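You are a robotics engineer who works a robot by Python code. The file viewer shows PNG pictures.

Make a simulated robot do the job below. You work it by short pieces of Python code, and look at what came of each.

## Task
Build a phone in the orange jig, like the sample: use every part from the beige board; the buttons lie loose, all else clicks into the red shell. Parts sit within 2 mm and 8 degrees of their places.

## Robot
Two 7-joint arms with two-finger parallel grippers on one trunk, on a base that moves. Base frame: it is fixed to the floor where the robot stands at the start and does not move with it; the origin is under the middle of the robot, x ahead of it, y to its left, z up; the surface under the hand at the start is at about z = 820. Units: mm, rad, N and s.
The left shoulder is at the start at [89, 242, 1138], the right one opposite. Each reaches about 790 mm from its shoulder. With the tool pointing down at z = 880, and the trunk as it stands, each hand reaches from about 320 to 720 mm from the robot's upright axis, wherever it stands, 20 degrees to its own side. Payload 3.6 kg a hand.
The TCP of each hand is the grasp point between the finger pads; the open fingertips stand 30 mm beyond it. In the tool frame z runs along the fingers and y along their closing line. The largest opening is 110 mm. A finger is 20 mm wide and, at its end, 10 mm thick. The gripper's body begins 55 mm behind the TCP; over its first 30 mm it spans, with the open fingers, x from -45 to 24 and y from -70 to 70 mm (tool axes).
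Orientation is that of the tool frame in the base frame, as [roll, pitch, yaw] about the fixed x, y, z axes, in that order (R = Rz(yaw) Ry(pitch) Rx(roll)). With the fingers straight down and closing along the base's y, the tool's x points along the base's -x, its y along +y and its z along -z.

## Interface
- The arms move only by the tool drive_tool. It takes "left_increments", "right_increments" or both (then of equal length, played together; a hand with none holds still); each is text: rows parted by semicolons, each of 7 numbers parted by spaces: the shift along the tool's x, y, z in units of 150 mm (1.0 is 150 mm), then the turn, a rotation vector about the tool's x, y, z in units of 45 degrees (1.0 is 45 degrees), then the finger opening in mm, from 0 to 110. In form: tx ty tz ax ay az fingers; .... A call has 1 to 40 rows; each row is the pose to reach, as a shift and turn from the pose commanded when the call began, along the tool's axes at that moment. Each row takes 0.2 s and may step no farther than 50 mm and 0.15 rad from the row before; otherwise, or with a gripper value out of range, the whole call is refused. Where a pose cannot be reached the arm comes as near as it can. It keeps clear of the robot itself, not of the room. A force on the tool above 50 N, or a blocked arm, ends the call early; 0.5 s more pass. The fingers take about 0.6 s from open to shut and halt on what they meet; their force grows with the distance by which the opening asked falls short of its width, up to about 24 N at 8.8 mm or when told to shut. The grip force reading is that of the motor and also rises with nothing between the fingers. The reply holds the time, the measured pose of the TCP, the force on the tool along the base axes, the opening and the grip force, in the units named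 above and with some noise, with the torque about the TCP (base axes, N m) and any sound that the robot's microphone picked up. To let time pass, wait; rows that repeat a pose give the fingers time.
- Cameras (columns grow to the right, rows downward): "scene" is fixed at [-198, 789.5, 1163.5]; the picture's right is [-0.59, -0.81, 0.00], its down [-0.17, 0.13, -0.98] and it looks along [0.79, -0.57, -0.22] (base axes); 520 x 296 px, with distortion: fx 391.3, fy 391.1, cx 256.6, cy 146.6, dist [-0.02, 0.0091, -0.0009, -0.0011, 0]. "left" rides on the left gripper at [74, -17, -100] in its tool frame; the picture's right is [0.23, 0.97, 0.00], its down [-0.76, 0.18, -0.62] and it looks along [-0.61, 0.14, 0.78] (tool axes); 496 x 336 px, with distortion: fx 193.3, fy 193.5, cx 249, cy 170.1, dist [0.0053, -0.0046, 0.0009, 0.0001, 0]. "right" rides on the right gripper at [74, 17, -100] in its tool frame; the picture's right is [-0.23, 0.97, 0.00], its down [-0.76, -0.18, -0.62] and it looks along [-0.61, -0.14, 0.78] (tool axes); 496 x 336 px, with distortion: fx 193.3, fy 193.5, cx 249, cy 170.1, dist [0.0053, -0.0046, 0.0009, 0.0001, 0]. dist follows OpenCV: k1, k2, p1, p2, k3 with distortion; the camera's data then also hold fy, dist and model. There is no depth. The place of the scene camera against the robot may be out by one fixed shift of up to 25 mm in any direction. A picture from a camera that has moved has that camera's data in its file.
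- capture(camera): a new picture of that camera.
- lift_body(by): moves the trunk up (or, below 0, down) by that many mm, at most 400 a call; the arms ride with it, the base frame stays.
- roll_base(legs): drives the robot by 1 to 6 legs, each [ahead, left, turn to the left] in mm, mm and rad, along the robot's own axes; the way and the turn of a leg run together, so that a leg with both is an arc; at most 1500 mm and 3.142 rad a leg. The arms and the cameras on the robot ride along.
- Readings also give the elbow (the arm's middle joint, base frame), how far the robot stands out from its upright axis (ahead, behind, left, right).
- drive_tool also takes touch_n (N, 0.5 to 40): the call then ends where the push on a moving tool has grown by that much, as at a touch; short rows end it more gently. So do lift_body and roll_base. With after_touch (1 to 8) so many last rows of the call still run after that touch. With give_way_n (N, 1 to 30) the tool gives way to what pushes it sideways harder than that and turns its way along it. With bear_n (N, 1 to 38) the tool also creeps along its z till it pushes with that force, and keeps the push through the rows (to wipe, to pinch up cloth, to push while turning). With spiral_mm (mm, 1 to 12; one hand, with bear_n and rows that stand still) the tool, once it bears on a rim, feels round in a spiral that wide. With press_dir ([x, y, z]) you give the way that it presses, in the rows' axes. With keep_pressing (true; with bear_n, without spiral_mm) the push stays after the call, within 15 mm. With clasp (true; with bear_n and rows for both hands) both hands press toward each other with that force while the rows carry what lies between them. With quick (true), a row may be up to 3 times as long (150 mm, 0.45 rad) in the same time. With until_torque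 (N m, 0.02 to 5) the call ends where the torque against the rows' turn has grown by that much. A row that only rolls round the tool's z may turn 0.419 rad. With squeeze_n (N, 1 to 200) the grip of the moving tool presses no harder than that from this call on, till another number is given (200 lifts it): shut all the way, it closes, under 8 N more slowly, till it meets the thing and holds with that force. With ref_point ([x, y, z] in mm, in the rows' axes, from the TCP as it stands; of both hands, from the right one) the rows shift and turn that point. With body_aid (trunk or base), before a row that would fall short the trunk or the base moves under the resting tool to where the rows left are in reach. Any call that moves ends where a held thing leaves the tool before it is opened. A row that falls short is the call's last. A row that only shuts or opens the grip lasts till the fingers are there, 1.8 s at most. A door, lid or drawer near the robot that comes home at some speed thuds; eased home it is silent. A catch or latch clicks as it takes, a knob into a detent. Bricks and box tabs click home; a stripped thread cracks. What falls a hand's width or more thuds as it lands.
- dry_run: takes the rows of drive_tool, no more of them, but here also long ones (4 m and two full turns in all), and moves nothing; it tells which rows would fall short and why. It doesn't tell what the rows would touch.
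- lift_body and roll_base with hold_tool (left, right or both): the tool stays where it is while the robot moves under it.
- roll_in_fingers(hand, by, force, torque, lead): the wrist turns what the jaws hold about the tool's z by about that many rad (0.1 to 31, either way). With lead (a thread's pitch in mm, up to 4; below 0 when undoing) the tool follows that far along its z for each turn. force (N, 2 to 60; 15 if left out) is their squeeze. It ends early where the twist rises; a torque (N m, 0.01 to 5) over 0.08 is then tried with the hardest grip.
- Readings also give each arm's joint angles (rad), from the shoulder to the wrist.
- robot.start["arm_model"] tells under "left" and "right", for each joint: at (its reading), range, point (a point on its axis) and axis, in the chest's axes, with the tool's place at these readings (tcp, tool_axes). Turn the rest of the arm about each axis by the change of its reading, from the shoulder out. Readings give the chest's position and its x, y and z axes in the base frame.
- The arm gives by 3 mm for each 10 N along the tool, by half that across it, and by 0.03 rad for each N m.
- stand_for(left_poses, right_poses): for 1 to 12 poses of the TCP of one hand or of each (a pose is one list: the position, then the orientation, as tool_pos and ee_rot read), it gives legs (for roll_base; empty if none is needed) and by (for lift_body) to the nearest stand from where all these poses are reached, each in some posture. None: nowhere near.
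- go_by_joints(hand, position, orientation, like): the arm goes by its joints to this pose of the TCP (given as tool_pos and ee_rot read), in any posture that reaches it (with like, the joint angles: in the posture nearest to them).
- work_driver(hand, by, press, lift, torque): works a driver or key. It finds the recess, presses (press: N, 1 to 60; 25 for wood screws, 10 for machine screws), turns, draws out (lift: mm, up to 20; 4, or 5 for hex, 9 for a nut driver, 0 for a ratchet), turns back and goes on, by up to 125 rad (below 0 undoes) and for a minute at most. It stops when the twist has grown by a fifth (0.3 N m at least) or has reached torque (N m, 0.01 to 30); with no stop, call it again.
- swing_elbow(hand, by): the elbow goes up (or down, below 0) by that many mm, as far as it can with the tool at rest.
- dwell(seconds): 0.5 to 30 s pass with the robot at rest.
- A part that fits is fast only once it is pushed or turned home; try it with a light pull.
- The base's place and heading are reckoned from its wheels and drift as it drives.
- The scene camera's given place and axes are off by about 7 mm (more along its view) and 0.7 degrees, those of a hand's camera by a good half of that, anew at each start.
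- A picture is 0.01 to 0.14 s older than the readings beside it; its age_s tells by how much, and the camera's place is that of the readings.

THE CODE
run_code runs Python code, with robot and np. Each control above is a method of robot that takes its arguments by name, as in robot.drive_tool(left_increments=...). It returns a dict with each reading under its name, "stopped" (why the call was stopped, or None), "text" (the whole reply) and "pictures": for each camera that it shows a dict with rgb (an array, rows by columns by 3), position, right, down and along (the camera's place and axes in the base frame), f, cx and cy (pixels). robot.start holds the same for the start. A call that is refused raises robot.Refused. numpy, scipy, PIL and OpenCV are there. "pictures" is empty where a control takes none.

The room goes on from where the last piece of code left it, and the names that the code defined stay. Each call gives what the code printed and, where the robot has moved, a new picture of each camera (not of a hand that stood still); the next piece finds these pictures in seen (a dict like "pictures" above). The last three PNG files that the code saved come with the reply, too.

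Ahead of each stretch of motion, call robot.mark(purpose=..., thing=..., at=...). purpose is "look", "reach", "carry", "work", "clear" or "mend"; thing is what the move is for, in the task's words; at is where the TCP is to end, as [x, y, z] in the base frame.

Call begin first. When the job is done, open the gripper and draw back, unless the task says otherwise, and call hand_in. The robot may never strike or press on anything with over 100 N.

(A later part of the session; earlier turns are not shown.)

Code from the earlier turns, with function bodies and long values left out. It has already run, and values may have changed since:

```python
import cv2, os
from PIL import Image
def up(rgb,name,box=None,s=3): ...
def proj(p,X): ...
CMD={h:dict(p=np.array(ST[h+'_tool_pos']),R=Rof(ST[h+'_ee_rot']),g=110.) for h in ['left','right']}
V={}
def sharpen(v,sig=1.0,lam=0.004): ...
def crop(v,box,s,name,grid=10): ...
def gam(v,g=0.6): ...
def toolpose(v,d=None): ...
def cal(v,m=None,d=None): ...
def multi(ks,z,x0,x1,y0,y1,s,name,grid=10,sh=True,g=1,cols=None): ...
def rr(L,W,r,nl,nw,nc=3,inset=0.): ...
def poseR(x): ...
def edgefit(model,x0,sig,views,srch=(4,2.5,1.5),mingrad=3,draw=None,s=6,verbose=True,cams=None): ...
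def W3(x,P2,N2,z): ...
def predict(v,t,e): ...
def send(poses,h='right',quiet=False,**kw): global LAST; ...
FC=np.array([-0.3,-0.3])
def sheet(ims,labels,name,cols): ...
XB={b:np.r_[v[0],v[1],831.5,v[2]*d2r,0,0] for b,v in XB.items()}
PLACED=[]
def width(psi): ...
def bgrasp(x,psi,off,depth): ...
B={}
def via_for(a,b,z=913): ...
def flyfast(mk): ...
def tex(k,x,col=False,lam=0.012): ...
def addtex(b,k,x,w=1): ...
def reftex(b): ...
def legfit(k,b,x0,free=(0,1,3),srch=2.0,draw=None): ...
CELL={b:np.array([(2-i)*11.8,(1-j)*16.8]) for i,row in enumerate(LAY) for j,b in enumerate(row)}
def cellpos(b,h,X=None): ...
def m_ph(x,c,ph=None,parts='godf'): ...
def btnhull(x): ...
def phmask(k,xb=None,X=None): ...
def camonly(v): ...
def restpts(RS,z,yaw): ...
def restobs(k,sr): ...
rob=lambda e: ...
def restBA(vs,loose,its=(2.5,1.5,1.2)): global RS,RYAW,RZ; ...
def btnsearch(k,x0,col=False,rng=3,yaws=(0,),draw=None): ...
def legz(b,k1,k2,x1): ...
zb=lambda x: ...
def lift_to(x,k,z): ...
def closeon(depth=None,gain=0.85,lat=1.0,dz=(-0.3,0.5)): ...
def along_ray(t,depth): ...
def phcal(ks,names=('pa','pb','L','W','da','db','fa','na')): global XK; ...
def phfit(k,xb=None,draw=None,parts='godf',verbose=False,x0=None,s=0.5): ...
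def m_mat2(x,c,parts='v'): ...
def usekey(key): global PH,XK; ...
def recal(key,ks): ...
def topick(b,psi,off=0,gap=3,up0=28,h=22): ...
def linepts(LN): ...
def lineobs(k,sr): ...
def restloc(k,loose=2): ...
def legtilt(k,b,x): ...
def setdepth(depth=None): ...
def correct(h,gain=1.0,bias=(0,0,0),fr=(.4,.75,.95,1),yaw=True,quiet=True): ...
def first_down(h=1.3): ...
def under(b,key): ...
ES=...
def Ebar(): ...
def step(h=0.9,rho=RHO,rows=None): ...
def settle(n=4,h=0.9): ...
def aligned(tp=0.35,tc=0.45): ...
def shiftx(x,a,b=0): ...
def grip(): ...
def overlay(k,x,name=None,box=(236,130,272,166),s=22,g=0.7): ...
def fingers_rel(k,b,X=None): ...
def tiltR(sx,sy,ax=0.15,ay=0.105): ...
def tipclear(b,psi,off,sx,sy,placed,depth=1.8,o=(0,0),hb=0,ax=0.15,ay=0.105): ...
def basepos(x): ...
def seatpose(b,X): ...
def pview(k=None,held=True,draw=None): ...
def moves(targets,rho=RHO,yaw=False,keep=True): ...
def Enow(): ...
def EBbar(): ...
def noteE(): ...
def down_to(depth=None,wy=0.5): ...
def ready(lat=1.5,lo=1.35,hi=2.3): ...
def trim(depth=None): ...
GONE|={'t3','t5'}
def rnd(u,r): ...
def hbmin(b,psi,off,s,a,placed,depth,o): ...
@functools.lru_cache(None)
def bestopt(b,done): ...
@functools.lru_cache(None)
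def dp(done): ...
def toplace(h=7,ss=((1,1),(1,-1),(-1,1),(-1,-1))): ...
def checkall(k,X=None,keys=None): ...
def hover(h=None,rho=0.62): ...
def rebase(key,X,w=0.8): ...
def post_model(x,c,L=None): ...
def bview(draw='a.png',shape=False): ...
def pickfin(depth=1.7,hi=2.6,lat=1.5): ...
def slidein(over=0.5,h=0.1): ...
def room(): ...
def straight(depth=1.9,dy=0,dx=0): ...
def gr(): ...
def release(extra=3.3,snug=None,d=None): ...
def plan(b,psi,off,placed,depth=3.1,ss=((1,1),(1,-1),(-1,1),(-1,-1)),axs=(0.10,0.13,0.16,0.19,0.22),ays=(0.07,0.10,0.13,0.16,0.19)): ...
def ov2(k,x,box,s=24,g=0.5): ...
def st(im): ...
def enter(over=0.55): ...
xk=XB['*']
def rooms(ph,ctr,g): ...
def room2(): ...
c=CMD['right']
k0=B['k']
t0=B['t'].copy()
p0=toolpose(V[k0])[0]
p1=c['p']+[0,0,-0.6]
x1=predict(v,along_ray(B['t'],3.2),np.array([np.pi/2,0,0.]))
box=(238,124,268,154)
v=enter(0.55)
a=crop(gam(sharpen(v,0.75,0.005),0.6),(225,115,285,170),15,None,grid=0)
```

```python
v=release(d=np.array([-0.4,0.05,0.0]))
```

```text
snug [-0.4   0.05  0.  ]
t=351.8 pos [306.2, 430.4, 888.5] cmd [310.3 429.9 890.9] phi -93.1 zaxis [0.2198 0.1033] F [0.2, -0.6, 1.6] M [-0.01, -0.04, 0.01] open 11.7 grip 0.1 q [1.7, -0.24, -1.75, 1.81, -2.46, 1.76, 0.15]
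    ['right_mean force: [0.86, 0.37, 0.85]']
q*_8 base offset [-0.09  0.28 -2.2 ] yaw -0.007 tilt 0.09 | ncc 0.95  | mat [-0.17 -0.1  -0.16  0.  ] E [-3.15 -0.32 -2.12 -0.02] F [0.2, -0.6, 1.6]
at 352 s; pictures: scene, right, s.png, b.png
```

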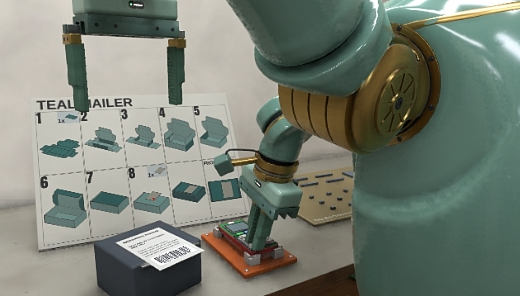

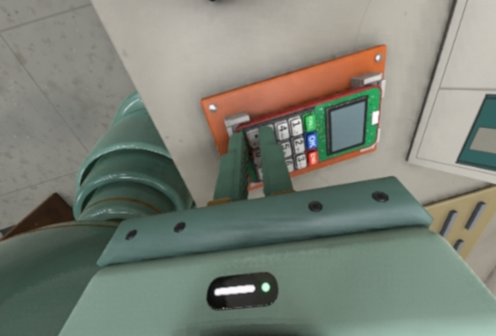

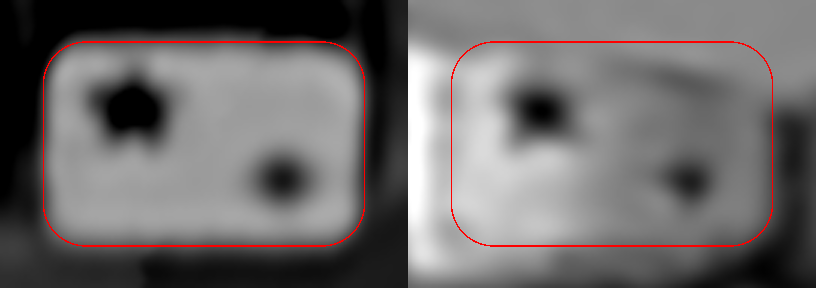

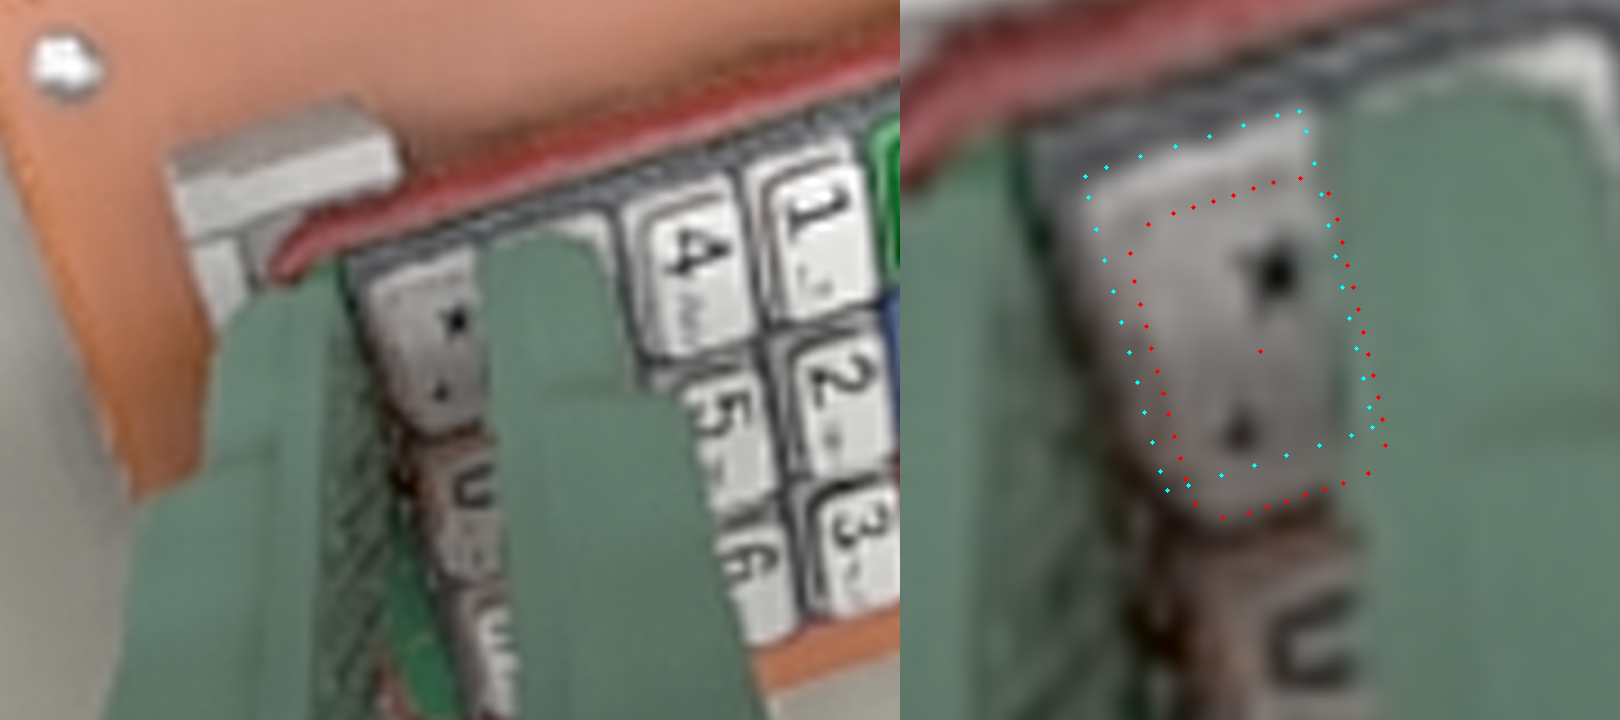

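```python
PLACED.append('*')
multi(['p1','p2','kCALL_1','k3_1','k9_1','k#_1','k6_1','k0_1'],838.5,340,500,-200,-85,3.6,'a.png',grid=20,cols=4,g=0.6)
for k in ['p1','p2','p4','kCALL_1','k3_1','k9_1','k#_1','k6_1','k0_1']: print(k,cal(k)['position'].round(0),V[k]['d'][:3].round(2))
```

```text
p1 [588. -76. 984.] [ 0.28 -0.43 -0.08]
p2 [579. -70. 950.] [ 1.39 -0.59 -0.78]
p4 [579. -72. 957.] [0. 0. 0.]
kCALL_1 [578.  -1. 990.] [ 0.19  0.05 -0.64]
k3_1 [ 434. -271.  991.] [ 0.5   1.24 -0.64]
k9_1 [420. -37. 985.] [ 0.84  0.18 -0.23]
k#_1 [426. -38. 991.] [ 0.48 -0.78  0.25]
k6_1 [ 692. -229.  992.] [-0.47  1.4  -0.83]
k0_1 [702. -64. 997.] [-0.12 -0.69  0.26]
at 352 s; pictures: a.png
```

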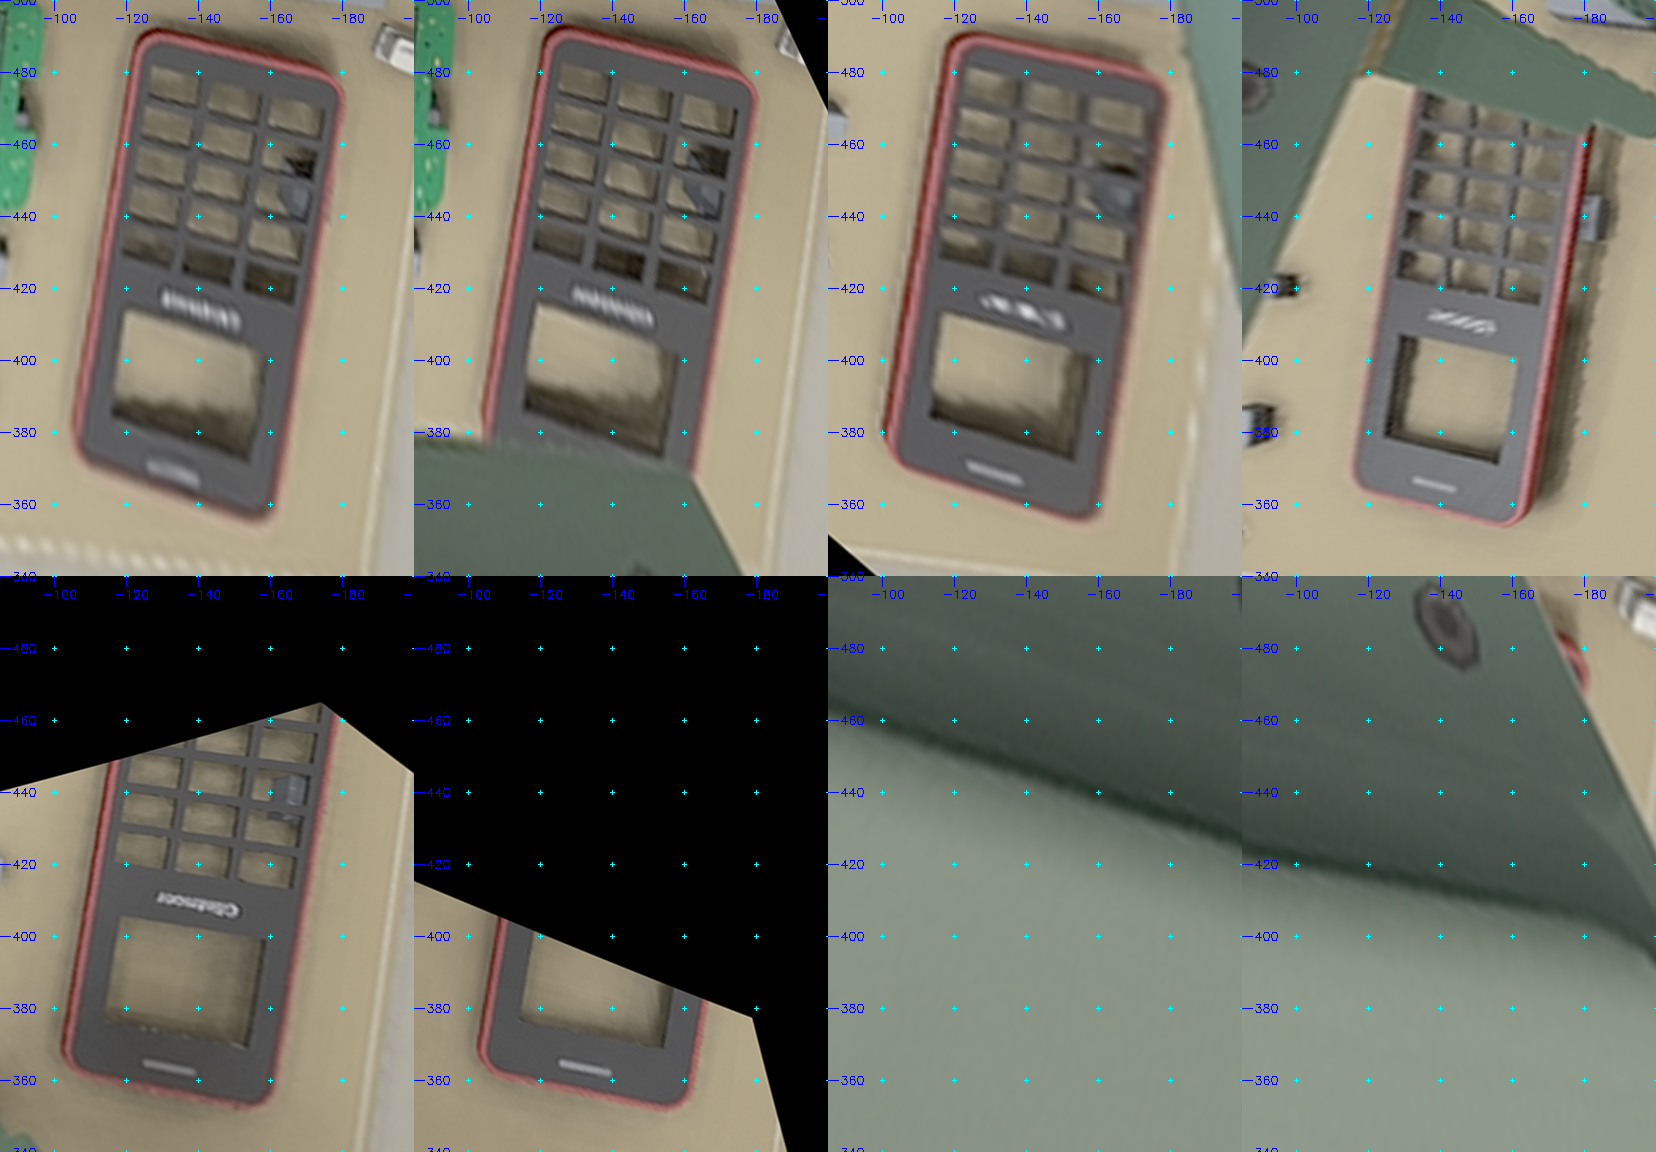

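```python
CV=dict(L=127.,W=55.,r=6.,hx=-26.8,hl=9.4,hw=14.3,w0=16.,w1=46.,ww=41.)
def cov_model(x,c,g=None,parts='fhw'):
    g=g or CV; out=[]; x=np.array(x)
    if 'f' in parts:
        P,N=W3(x,*rr(g['L'],g['W'],g['r'],22,9,3),0); out.append((P,N,'red',1))
    def far(P2,N2):
        P,N=W3(x,P2,N2,0); f=((c['position']-P)*N[:,0]).sum(1); f=f/np.linalg.norm(c['position']-P,axis=1)
        return P,N,f
    if 'h' in parts:
        P2,N2=rr(g['hl'],g['hw'],1.,2,3,0,1.0); PP=np.vstack([P2+CELL[b]+[g['hx'],0] for b in CELL]); NN=np.tile(N2,(15,1))
        P,N=W3(x,PP,NN,0); out.append((P,N,'blue',1))
    if 'w' in parts:
        P2,N2=rr(g['w1']-g['w0'],g['ww'],1.,7,9,0,1.0); P,N=W3(x,P2+[(g['w0']+g['w1'])/2,0],N2,0); out.append((P,N,'blue',1))
    return out
def covdraw(ks,x,name,g=None,cols=2,H=520):
    ims=[]
    for k in ks:
        c=cal(k); uv=np.vstack([proj(c,m[0]) for m in cov_model(x,c,g)]); lo=np.clip(uv.min(0)-10,0,None); hi=np.minimum(uv.max(0)+10,[496,336]); sc=min(H/(hi-lo)[1],800/(hi-lo)[0])
        im=crop(gam(sharpen(c,0.8,0.012),0.6),(*lo,*hi),sc,None,grid=0)
        for p in uv: cv2.circle(im,tuple(((p-lo)*sc*16).astype(int)),18,(0,255,255),-1,cv2.LINE_AA,4)
        ims.append(np.pad(im,((0,H+1-im.shape[0]),(0,801-im.shape[1]),(0,0))))
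    sheet(ims,ks,name,cols)
XC=np.array([421.5,-141.5,836.,2.99,0,0.14])
covdraw(['p1','kCALL_1','k3_1','k9_1'],XC,'a.png')
```

```text
at 352 s; pictures: a.png
```

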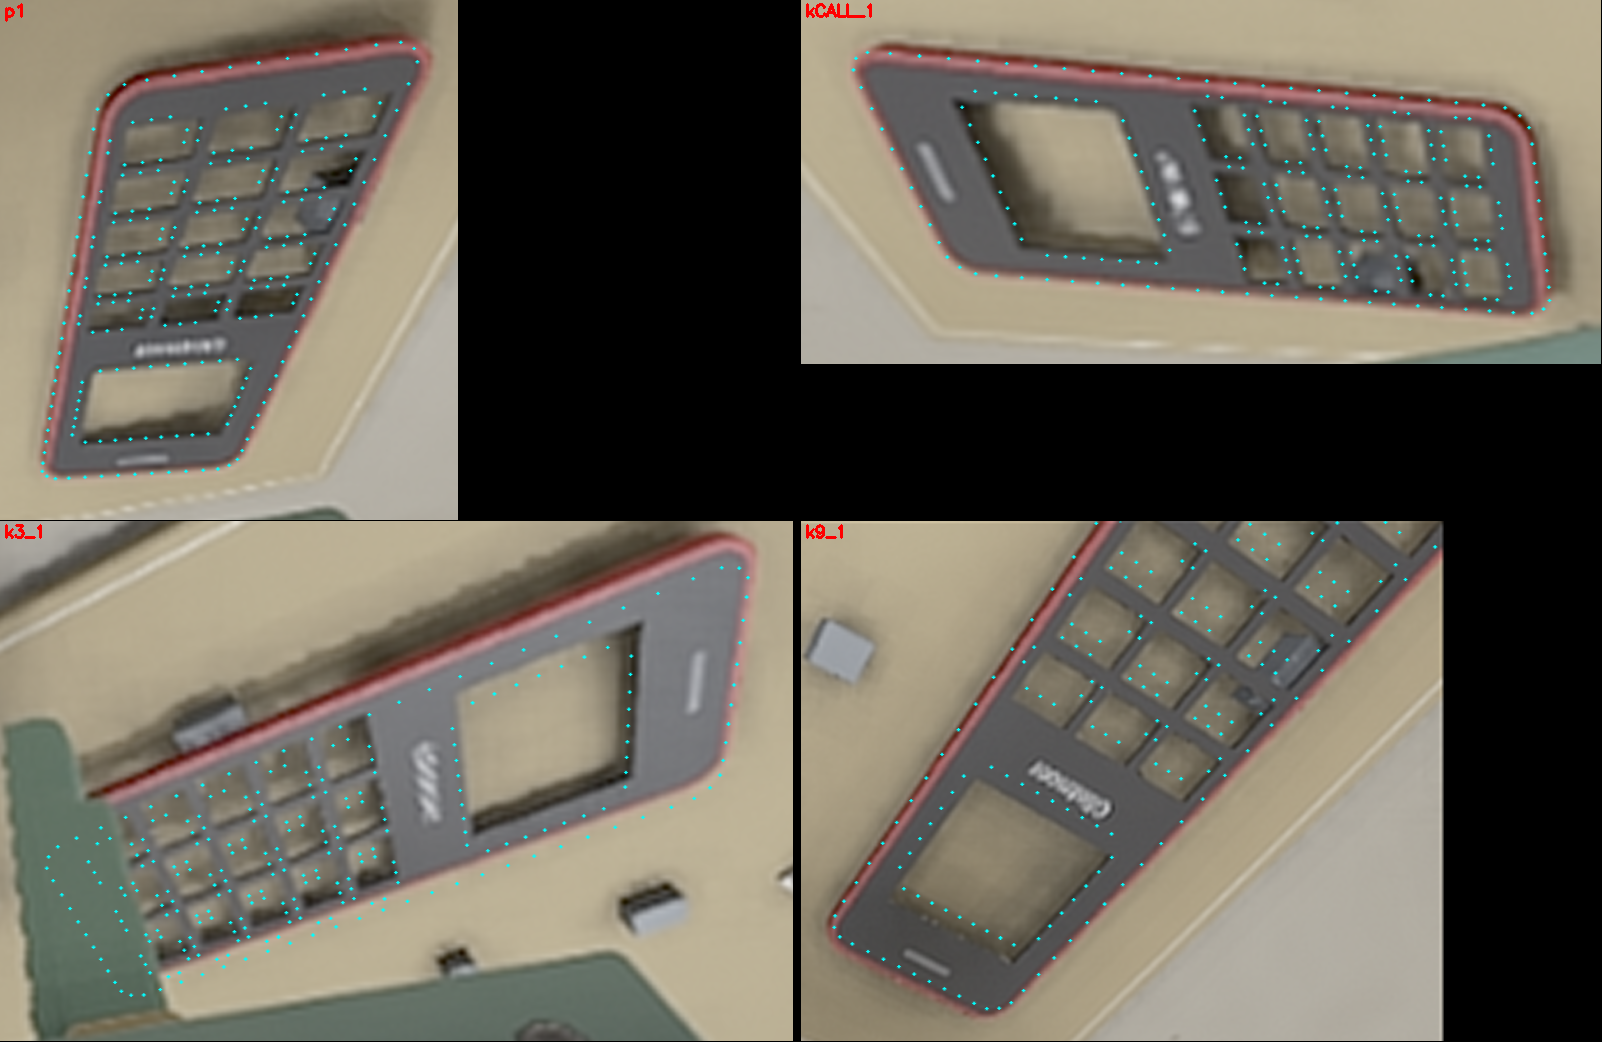

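```python
XC=np.array([418.3,-144.4,834.7,2.968,0,0.14]); CV.update(w0=16,w1=45,ww=39)
KS=['p1','p2','kCALL_1','k3_1','k3_4','k9_1','k9_4','k#_1']
def gof(x): return dict(L=x[6],W=x[7],r=6,hx=x[8],hl=x[9],hw=x[10],w0=x[11],w1=x[12],ww=x[13])
xc=edgefit(lambda x,c:cov_model(x[:6],c,parts='f'),XC,[2,2,2,.03,.03,.05],KS,srch=(4,2.5,1.5),mingrad=2)
covdraw(['p1','kCALL_1','k3_1','k9_1'],xc,'a.png')
```

```text
x [417.958, -144.928, 833.425, 2.99, 0.019, 0.084] 
   sd [0.057, 0.045, 0.064, 0.001, 0.001, 0.001] n 357 rms 1.18
at 352 s; pictures: a.png
```

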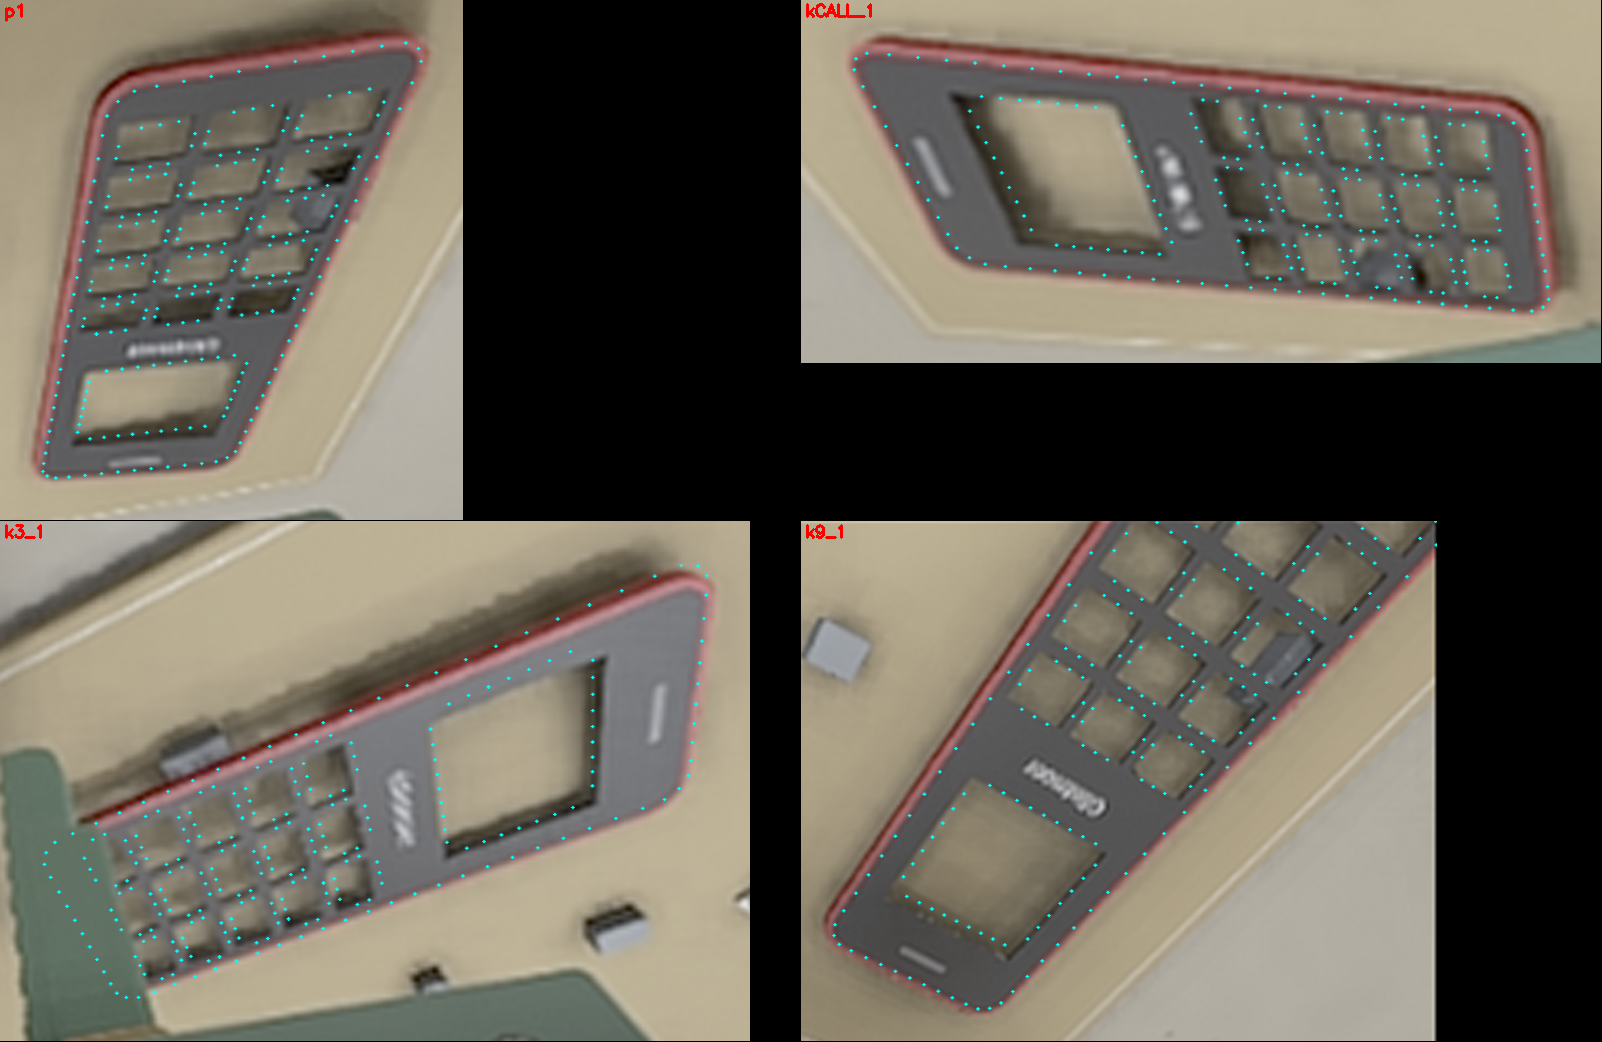

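```python
XC=np.array([417.7,-144.3,833.8,2.977,0,0.145]); CV.update(w0=16.2,w1=46.9,ww=38.7)
def cov_model(x,c,g=None,parts='fhw'):
    g=g or CV; out=[]; x=np.array(x)
    if 'f' in parts:
        P,N=W3(x,*rr(g['L'],g['W'],g['r'],22,9,3),0); out.append((P,N,'r',1))
    if 'h' in parts:
        P2,N2=rr(g['hl'],g['hw'],1.,2,3,0,1.0); PP=np.vstack([P2+CELL[b]+[g['hx'],0] for b in CELL]); NN=np.tile(N2,(15,1))
        P,N=W3(x,PP,NN,0); out.append((P,N,'blue',1))
    if 'w' in parts:
        P2,N2=rr(g['w1']-g['w0'],g['ww'],1.,7,9,0,1.0); P,N=W3(x,P2+[(g['w0']+g['w1'])/2,0],N2,0); out.append((P,N,'blue',1))
    return out
x0=np.r_[XC,CV['L'],CV['W'],CV['hx'],CV['hl'],CV['hw'],CV['w0'],CV['w1'],CV['ww']]
xc=edgefit(lambda x,c:cov_model(x[:6],c,gof(x)),x0,[1,1,1,.01,.01,.01,1.5,1.5,1,.5,.5,1,1,1],KS,srch=(2,1.5,1.2),mingrad=2)
covdraw(['p1','kCALL_1','k3_1','k9_1'],xc[:6],'a.png',gof(xc))
```

```text
x [417.897, -144.183, 834.104, 2.977, -0.004, 0.141, 125.734, 53.607, -27.065, 8.876, 13.06, 16.247, 47.156, 38.144] 
   sd [0.035, 0.017, 0.02, 0.0, 0.001, 0.001, 0.077, 0.049, 0.038, 0.026, 0.042, 0.056, 0.063, 0.072] n 1262 rms 1.13
at 352 s; pictures: a.png
```

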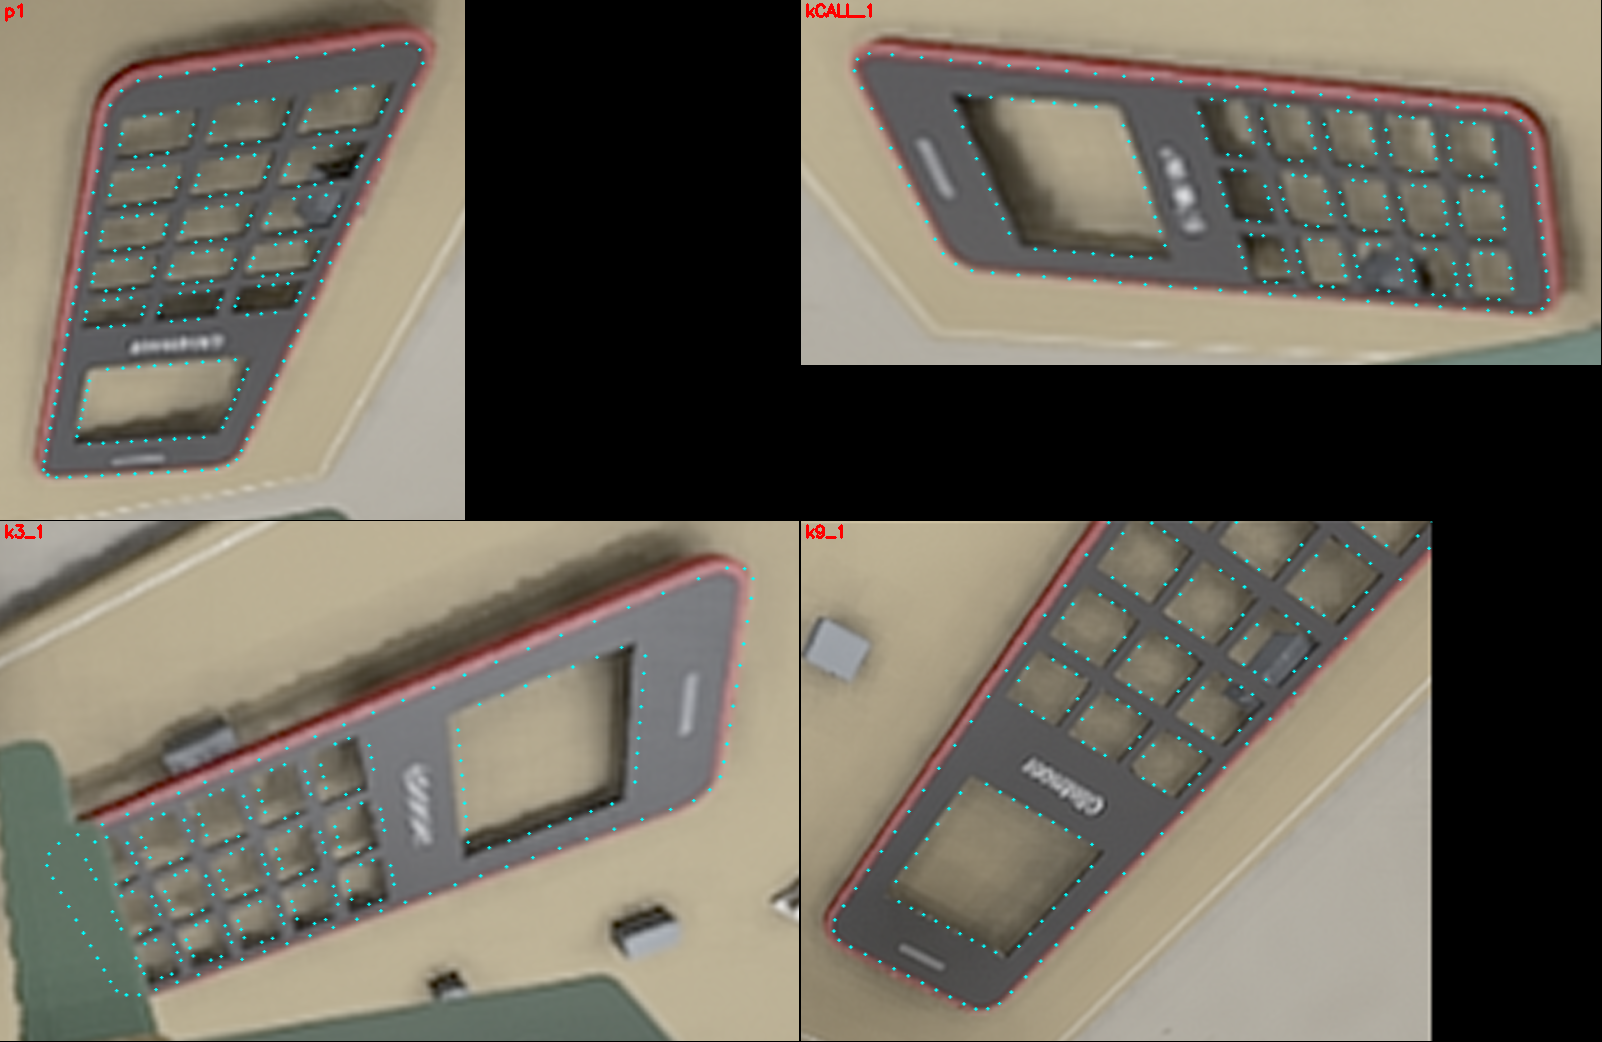

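```python
XC=xc[:6].copy(); CV=gof(xc)
# let each view shift a little on its own
def viewshift(k,x=XC):
    y=edgefit(lambda x,c:cov_model(x,c),x,[1.5,1.5,.3,.003,.001,.001],[k],srch=(2.5,1.5,1.2),mingrad=2,verbose=False); return y
XV={k:viewshift(k) for k in ['k3_1','k3_4','k9_4','p2','p4']}
print({k:(v-XC)[:3].round(2) for k,v in XV.items()})
def sideview(k,x,y,s=9,z0=-12,z1=4,a0=-70,a1=70):
    c=gam(sharpen(cal(k),0.8,0.008),0.6); A,Z=np.meshgrid(np.arange(a0,a1,1/s),np.arange(z1,z0,-1/s/1.5))
    P=np.stack([A,A*0+y,Z],-1)@poseR(x).T+x[:3]; uv=proj(c,P).astype(np.float32)
    im=np.ascontiguousarray(np.clip(cv2.remap(c['rgb'].astype(np.float32),uv[...,0],uv[...,1],cv2.INTER_CUBIC),0,255).astype(np.uint8))
    for z in range(z0+2,z1,2):
        r=int((z1-z)*s*1.5); cv2.putText(im,str(z),(2,r+4),0,0.4,(0,0,255),1)
        for a in range(a0+10,a1,10): cv2.drawMarker(im,(int((a-a0)*s),r),(0,255,255),cv2.MARKER_CROSS,4,1)
    return im
Image.fromarray(np.vstack([sideview('k3_1',XV['k3_1'],29),sideview('k3_4',XV['k3_4'],29),sideview('k9_4',XV['k9_4'],-29),sideview('p2',XV['p2'],-29)])).save('a.png')
up(gam(sharpen(V['k3_4'],0.8,0.008),0.7)['rgb'],'b.png',s=3,box=(0,0,496,240))
```

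```text
{'k3_1': array([ 1.49,  0.41, -0.37]), 'k3_4': array([ 1.33,  0.59, -0.6 ]), 'k9_4': array([-0.09, -0.21,  0.1 ]), 'p2': array([-0.2 , -0.23, -0.41]), 'p4': array([-1.4 , -0.91,  0.23])}
at 352 s; pictures: a.png, b.png
```

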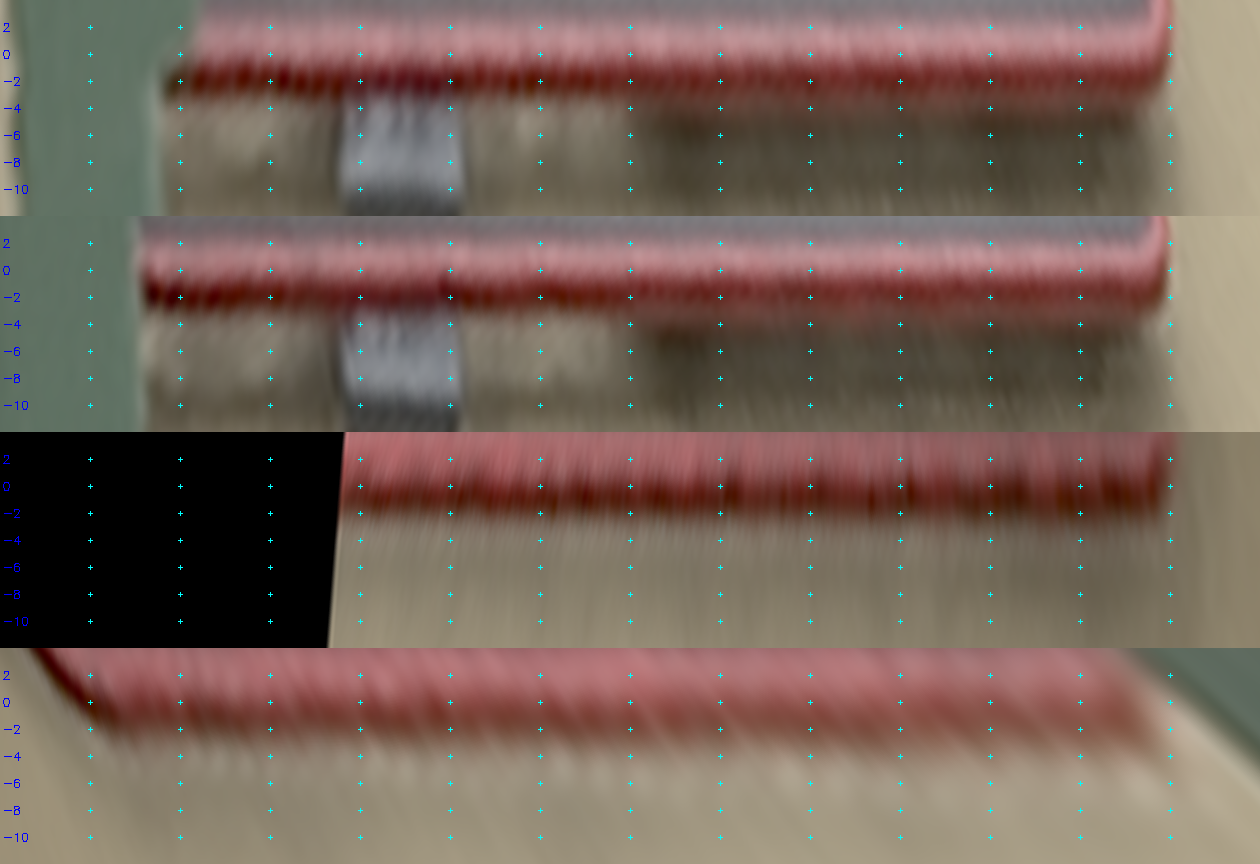

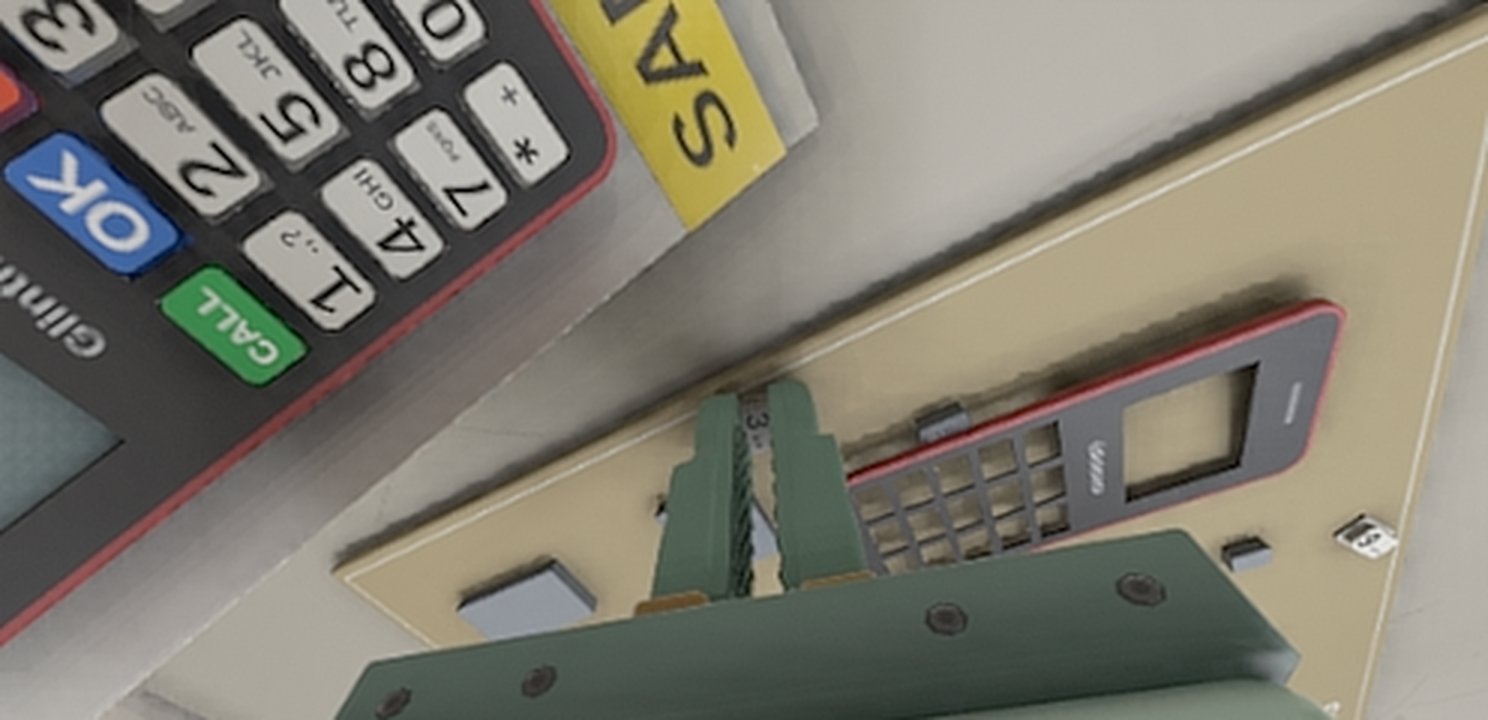

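```python
S0_=np.array([540,-310,885.]); lst=[]
for k,v in V.items():
    if v.get('cam')!='right' or 'rd' not in v: continue
    try: c=cal(k)
    except Exception: continue
    if (S0_-c['position'])@c['along']>20:
        uv=proj(c,S0_)
        if -60<uv[0]<556 and -60<uv[1]<260: lst.append((round(np.linalg.norm(S0_-c['position'])),k,uv.round().tolist(),c['position'].round().tolist()))
for l in sorted(lst)[:45]: print(l)
```

```text
(138, 'k3_2', [7.0, 101.0], [437.0, -273.0, 969.0])
(138, 'k3_3', [7.0, 101.0], [437.0, -273.0, 969.0])
(138, 'k3_4', [5.0, 102.0], [437.0, -273.0, 968.0])
(155, 'k3_1', [46.0, 92.0], [434.0, -271.0, 991.0])
(196, 'k6_3', [488.0, 197.0], [695.0, -224.0, 968.0])
(196, 'k6_4', [486.0, 196.0], [695.0, -225.0, 969.0])
(197, 'k6_2', [488.0, 195.0], [695.0, -223.0, 970.0])
(203, 'k6_1', [450.0, 173.0], [692.0, -229.0, 992.0])
(334, 's1', [64.0, 250.0], [521.0, 1.0, 1004.0])
(454, 'a1', [172.0, 240.0], [415.0, 65.0, 1108.0])
(517, 'r0', [112.0, 142.0], [398.0, 26.0, 1251.0])
(517, 'r1', [111.0, 143.0], [398.0, 28.0, 1250.0])
at 352 s; pictures: none, as the robot has not moved
```

```python
Image.fromarray(crop(gam(sharpen(V['k6_1'],0.8,0.008),0.7),(360,100,496,260),6,None,grid=0)).save('a.png')
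Image.fromarray(crop(gam(sharpen(V['k3_1'],0.8,0.008),0.7),(0,0,280,230),5,None,grid=0)).save('b.png')
Image.fromarray(np.hstack([crop(gam(sharpen(V['r1'],0.8,0.008),0.7),(75,105,150,180),10,None,grid=0),crop(gam(sharpen(V['a1'],0.8,0.008),0.7),(130,190,205,265),10,None,grid=0)])).save('s.png')
```

```text
at 352 s; pictures: a.png, b.png, s.png
```

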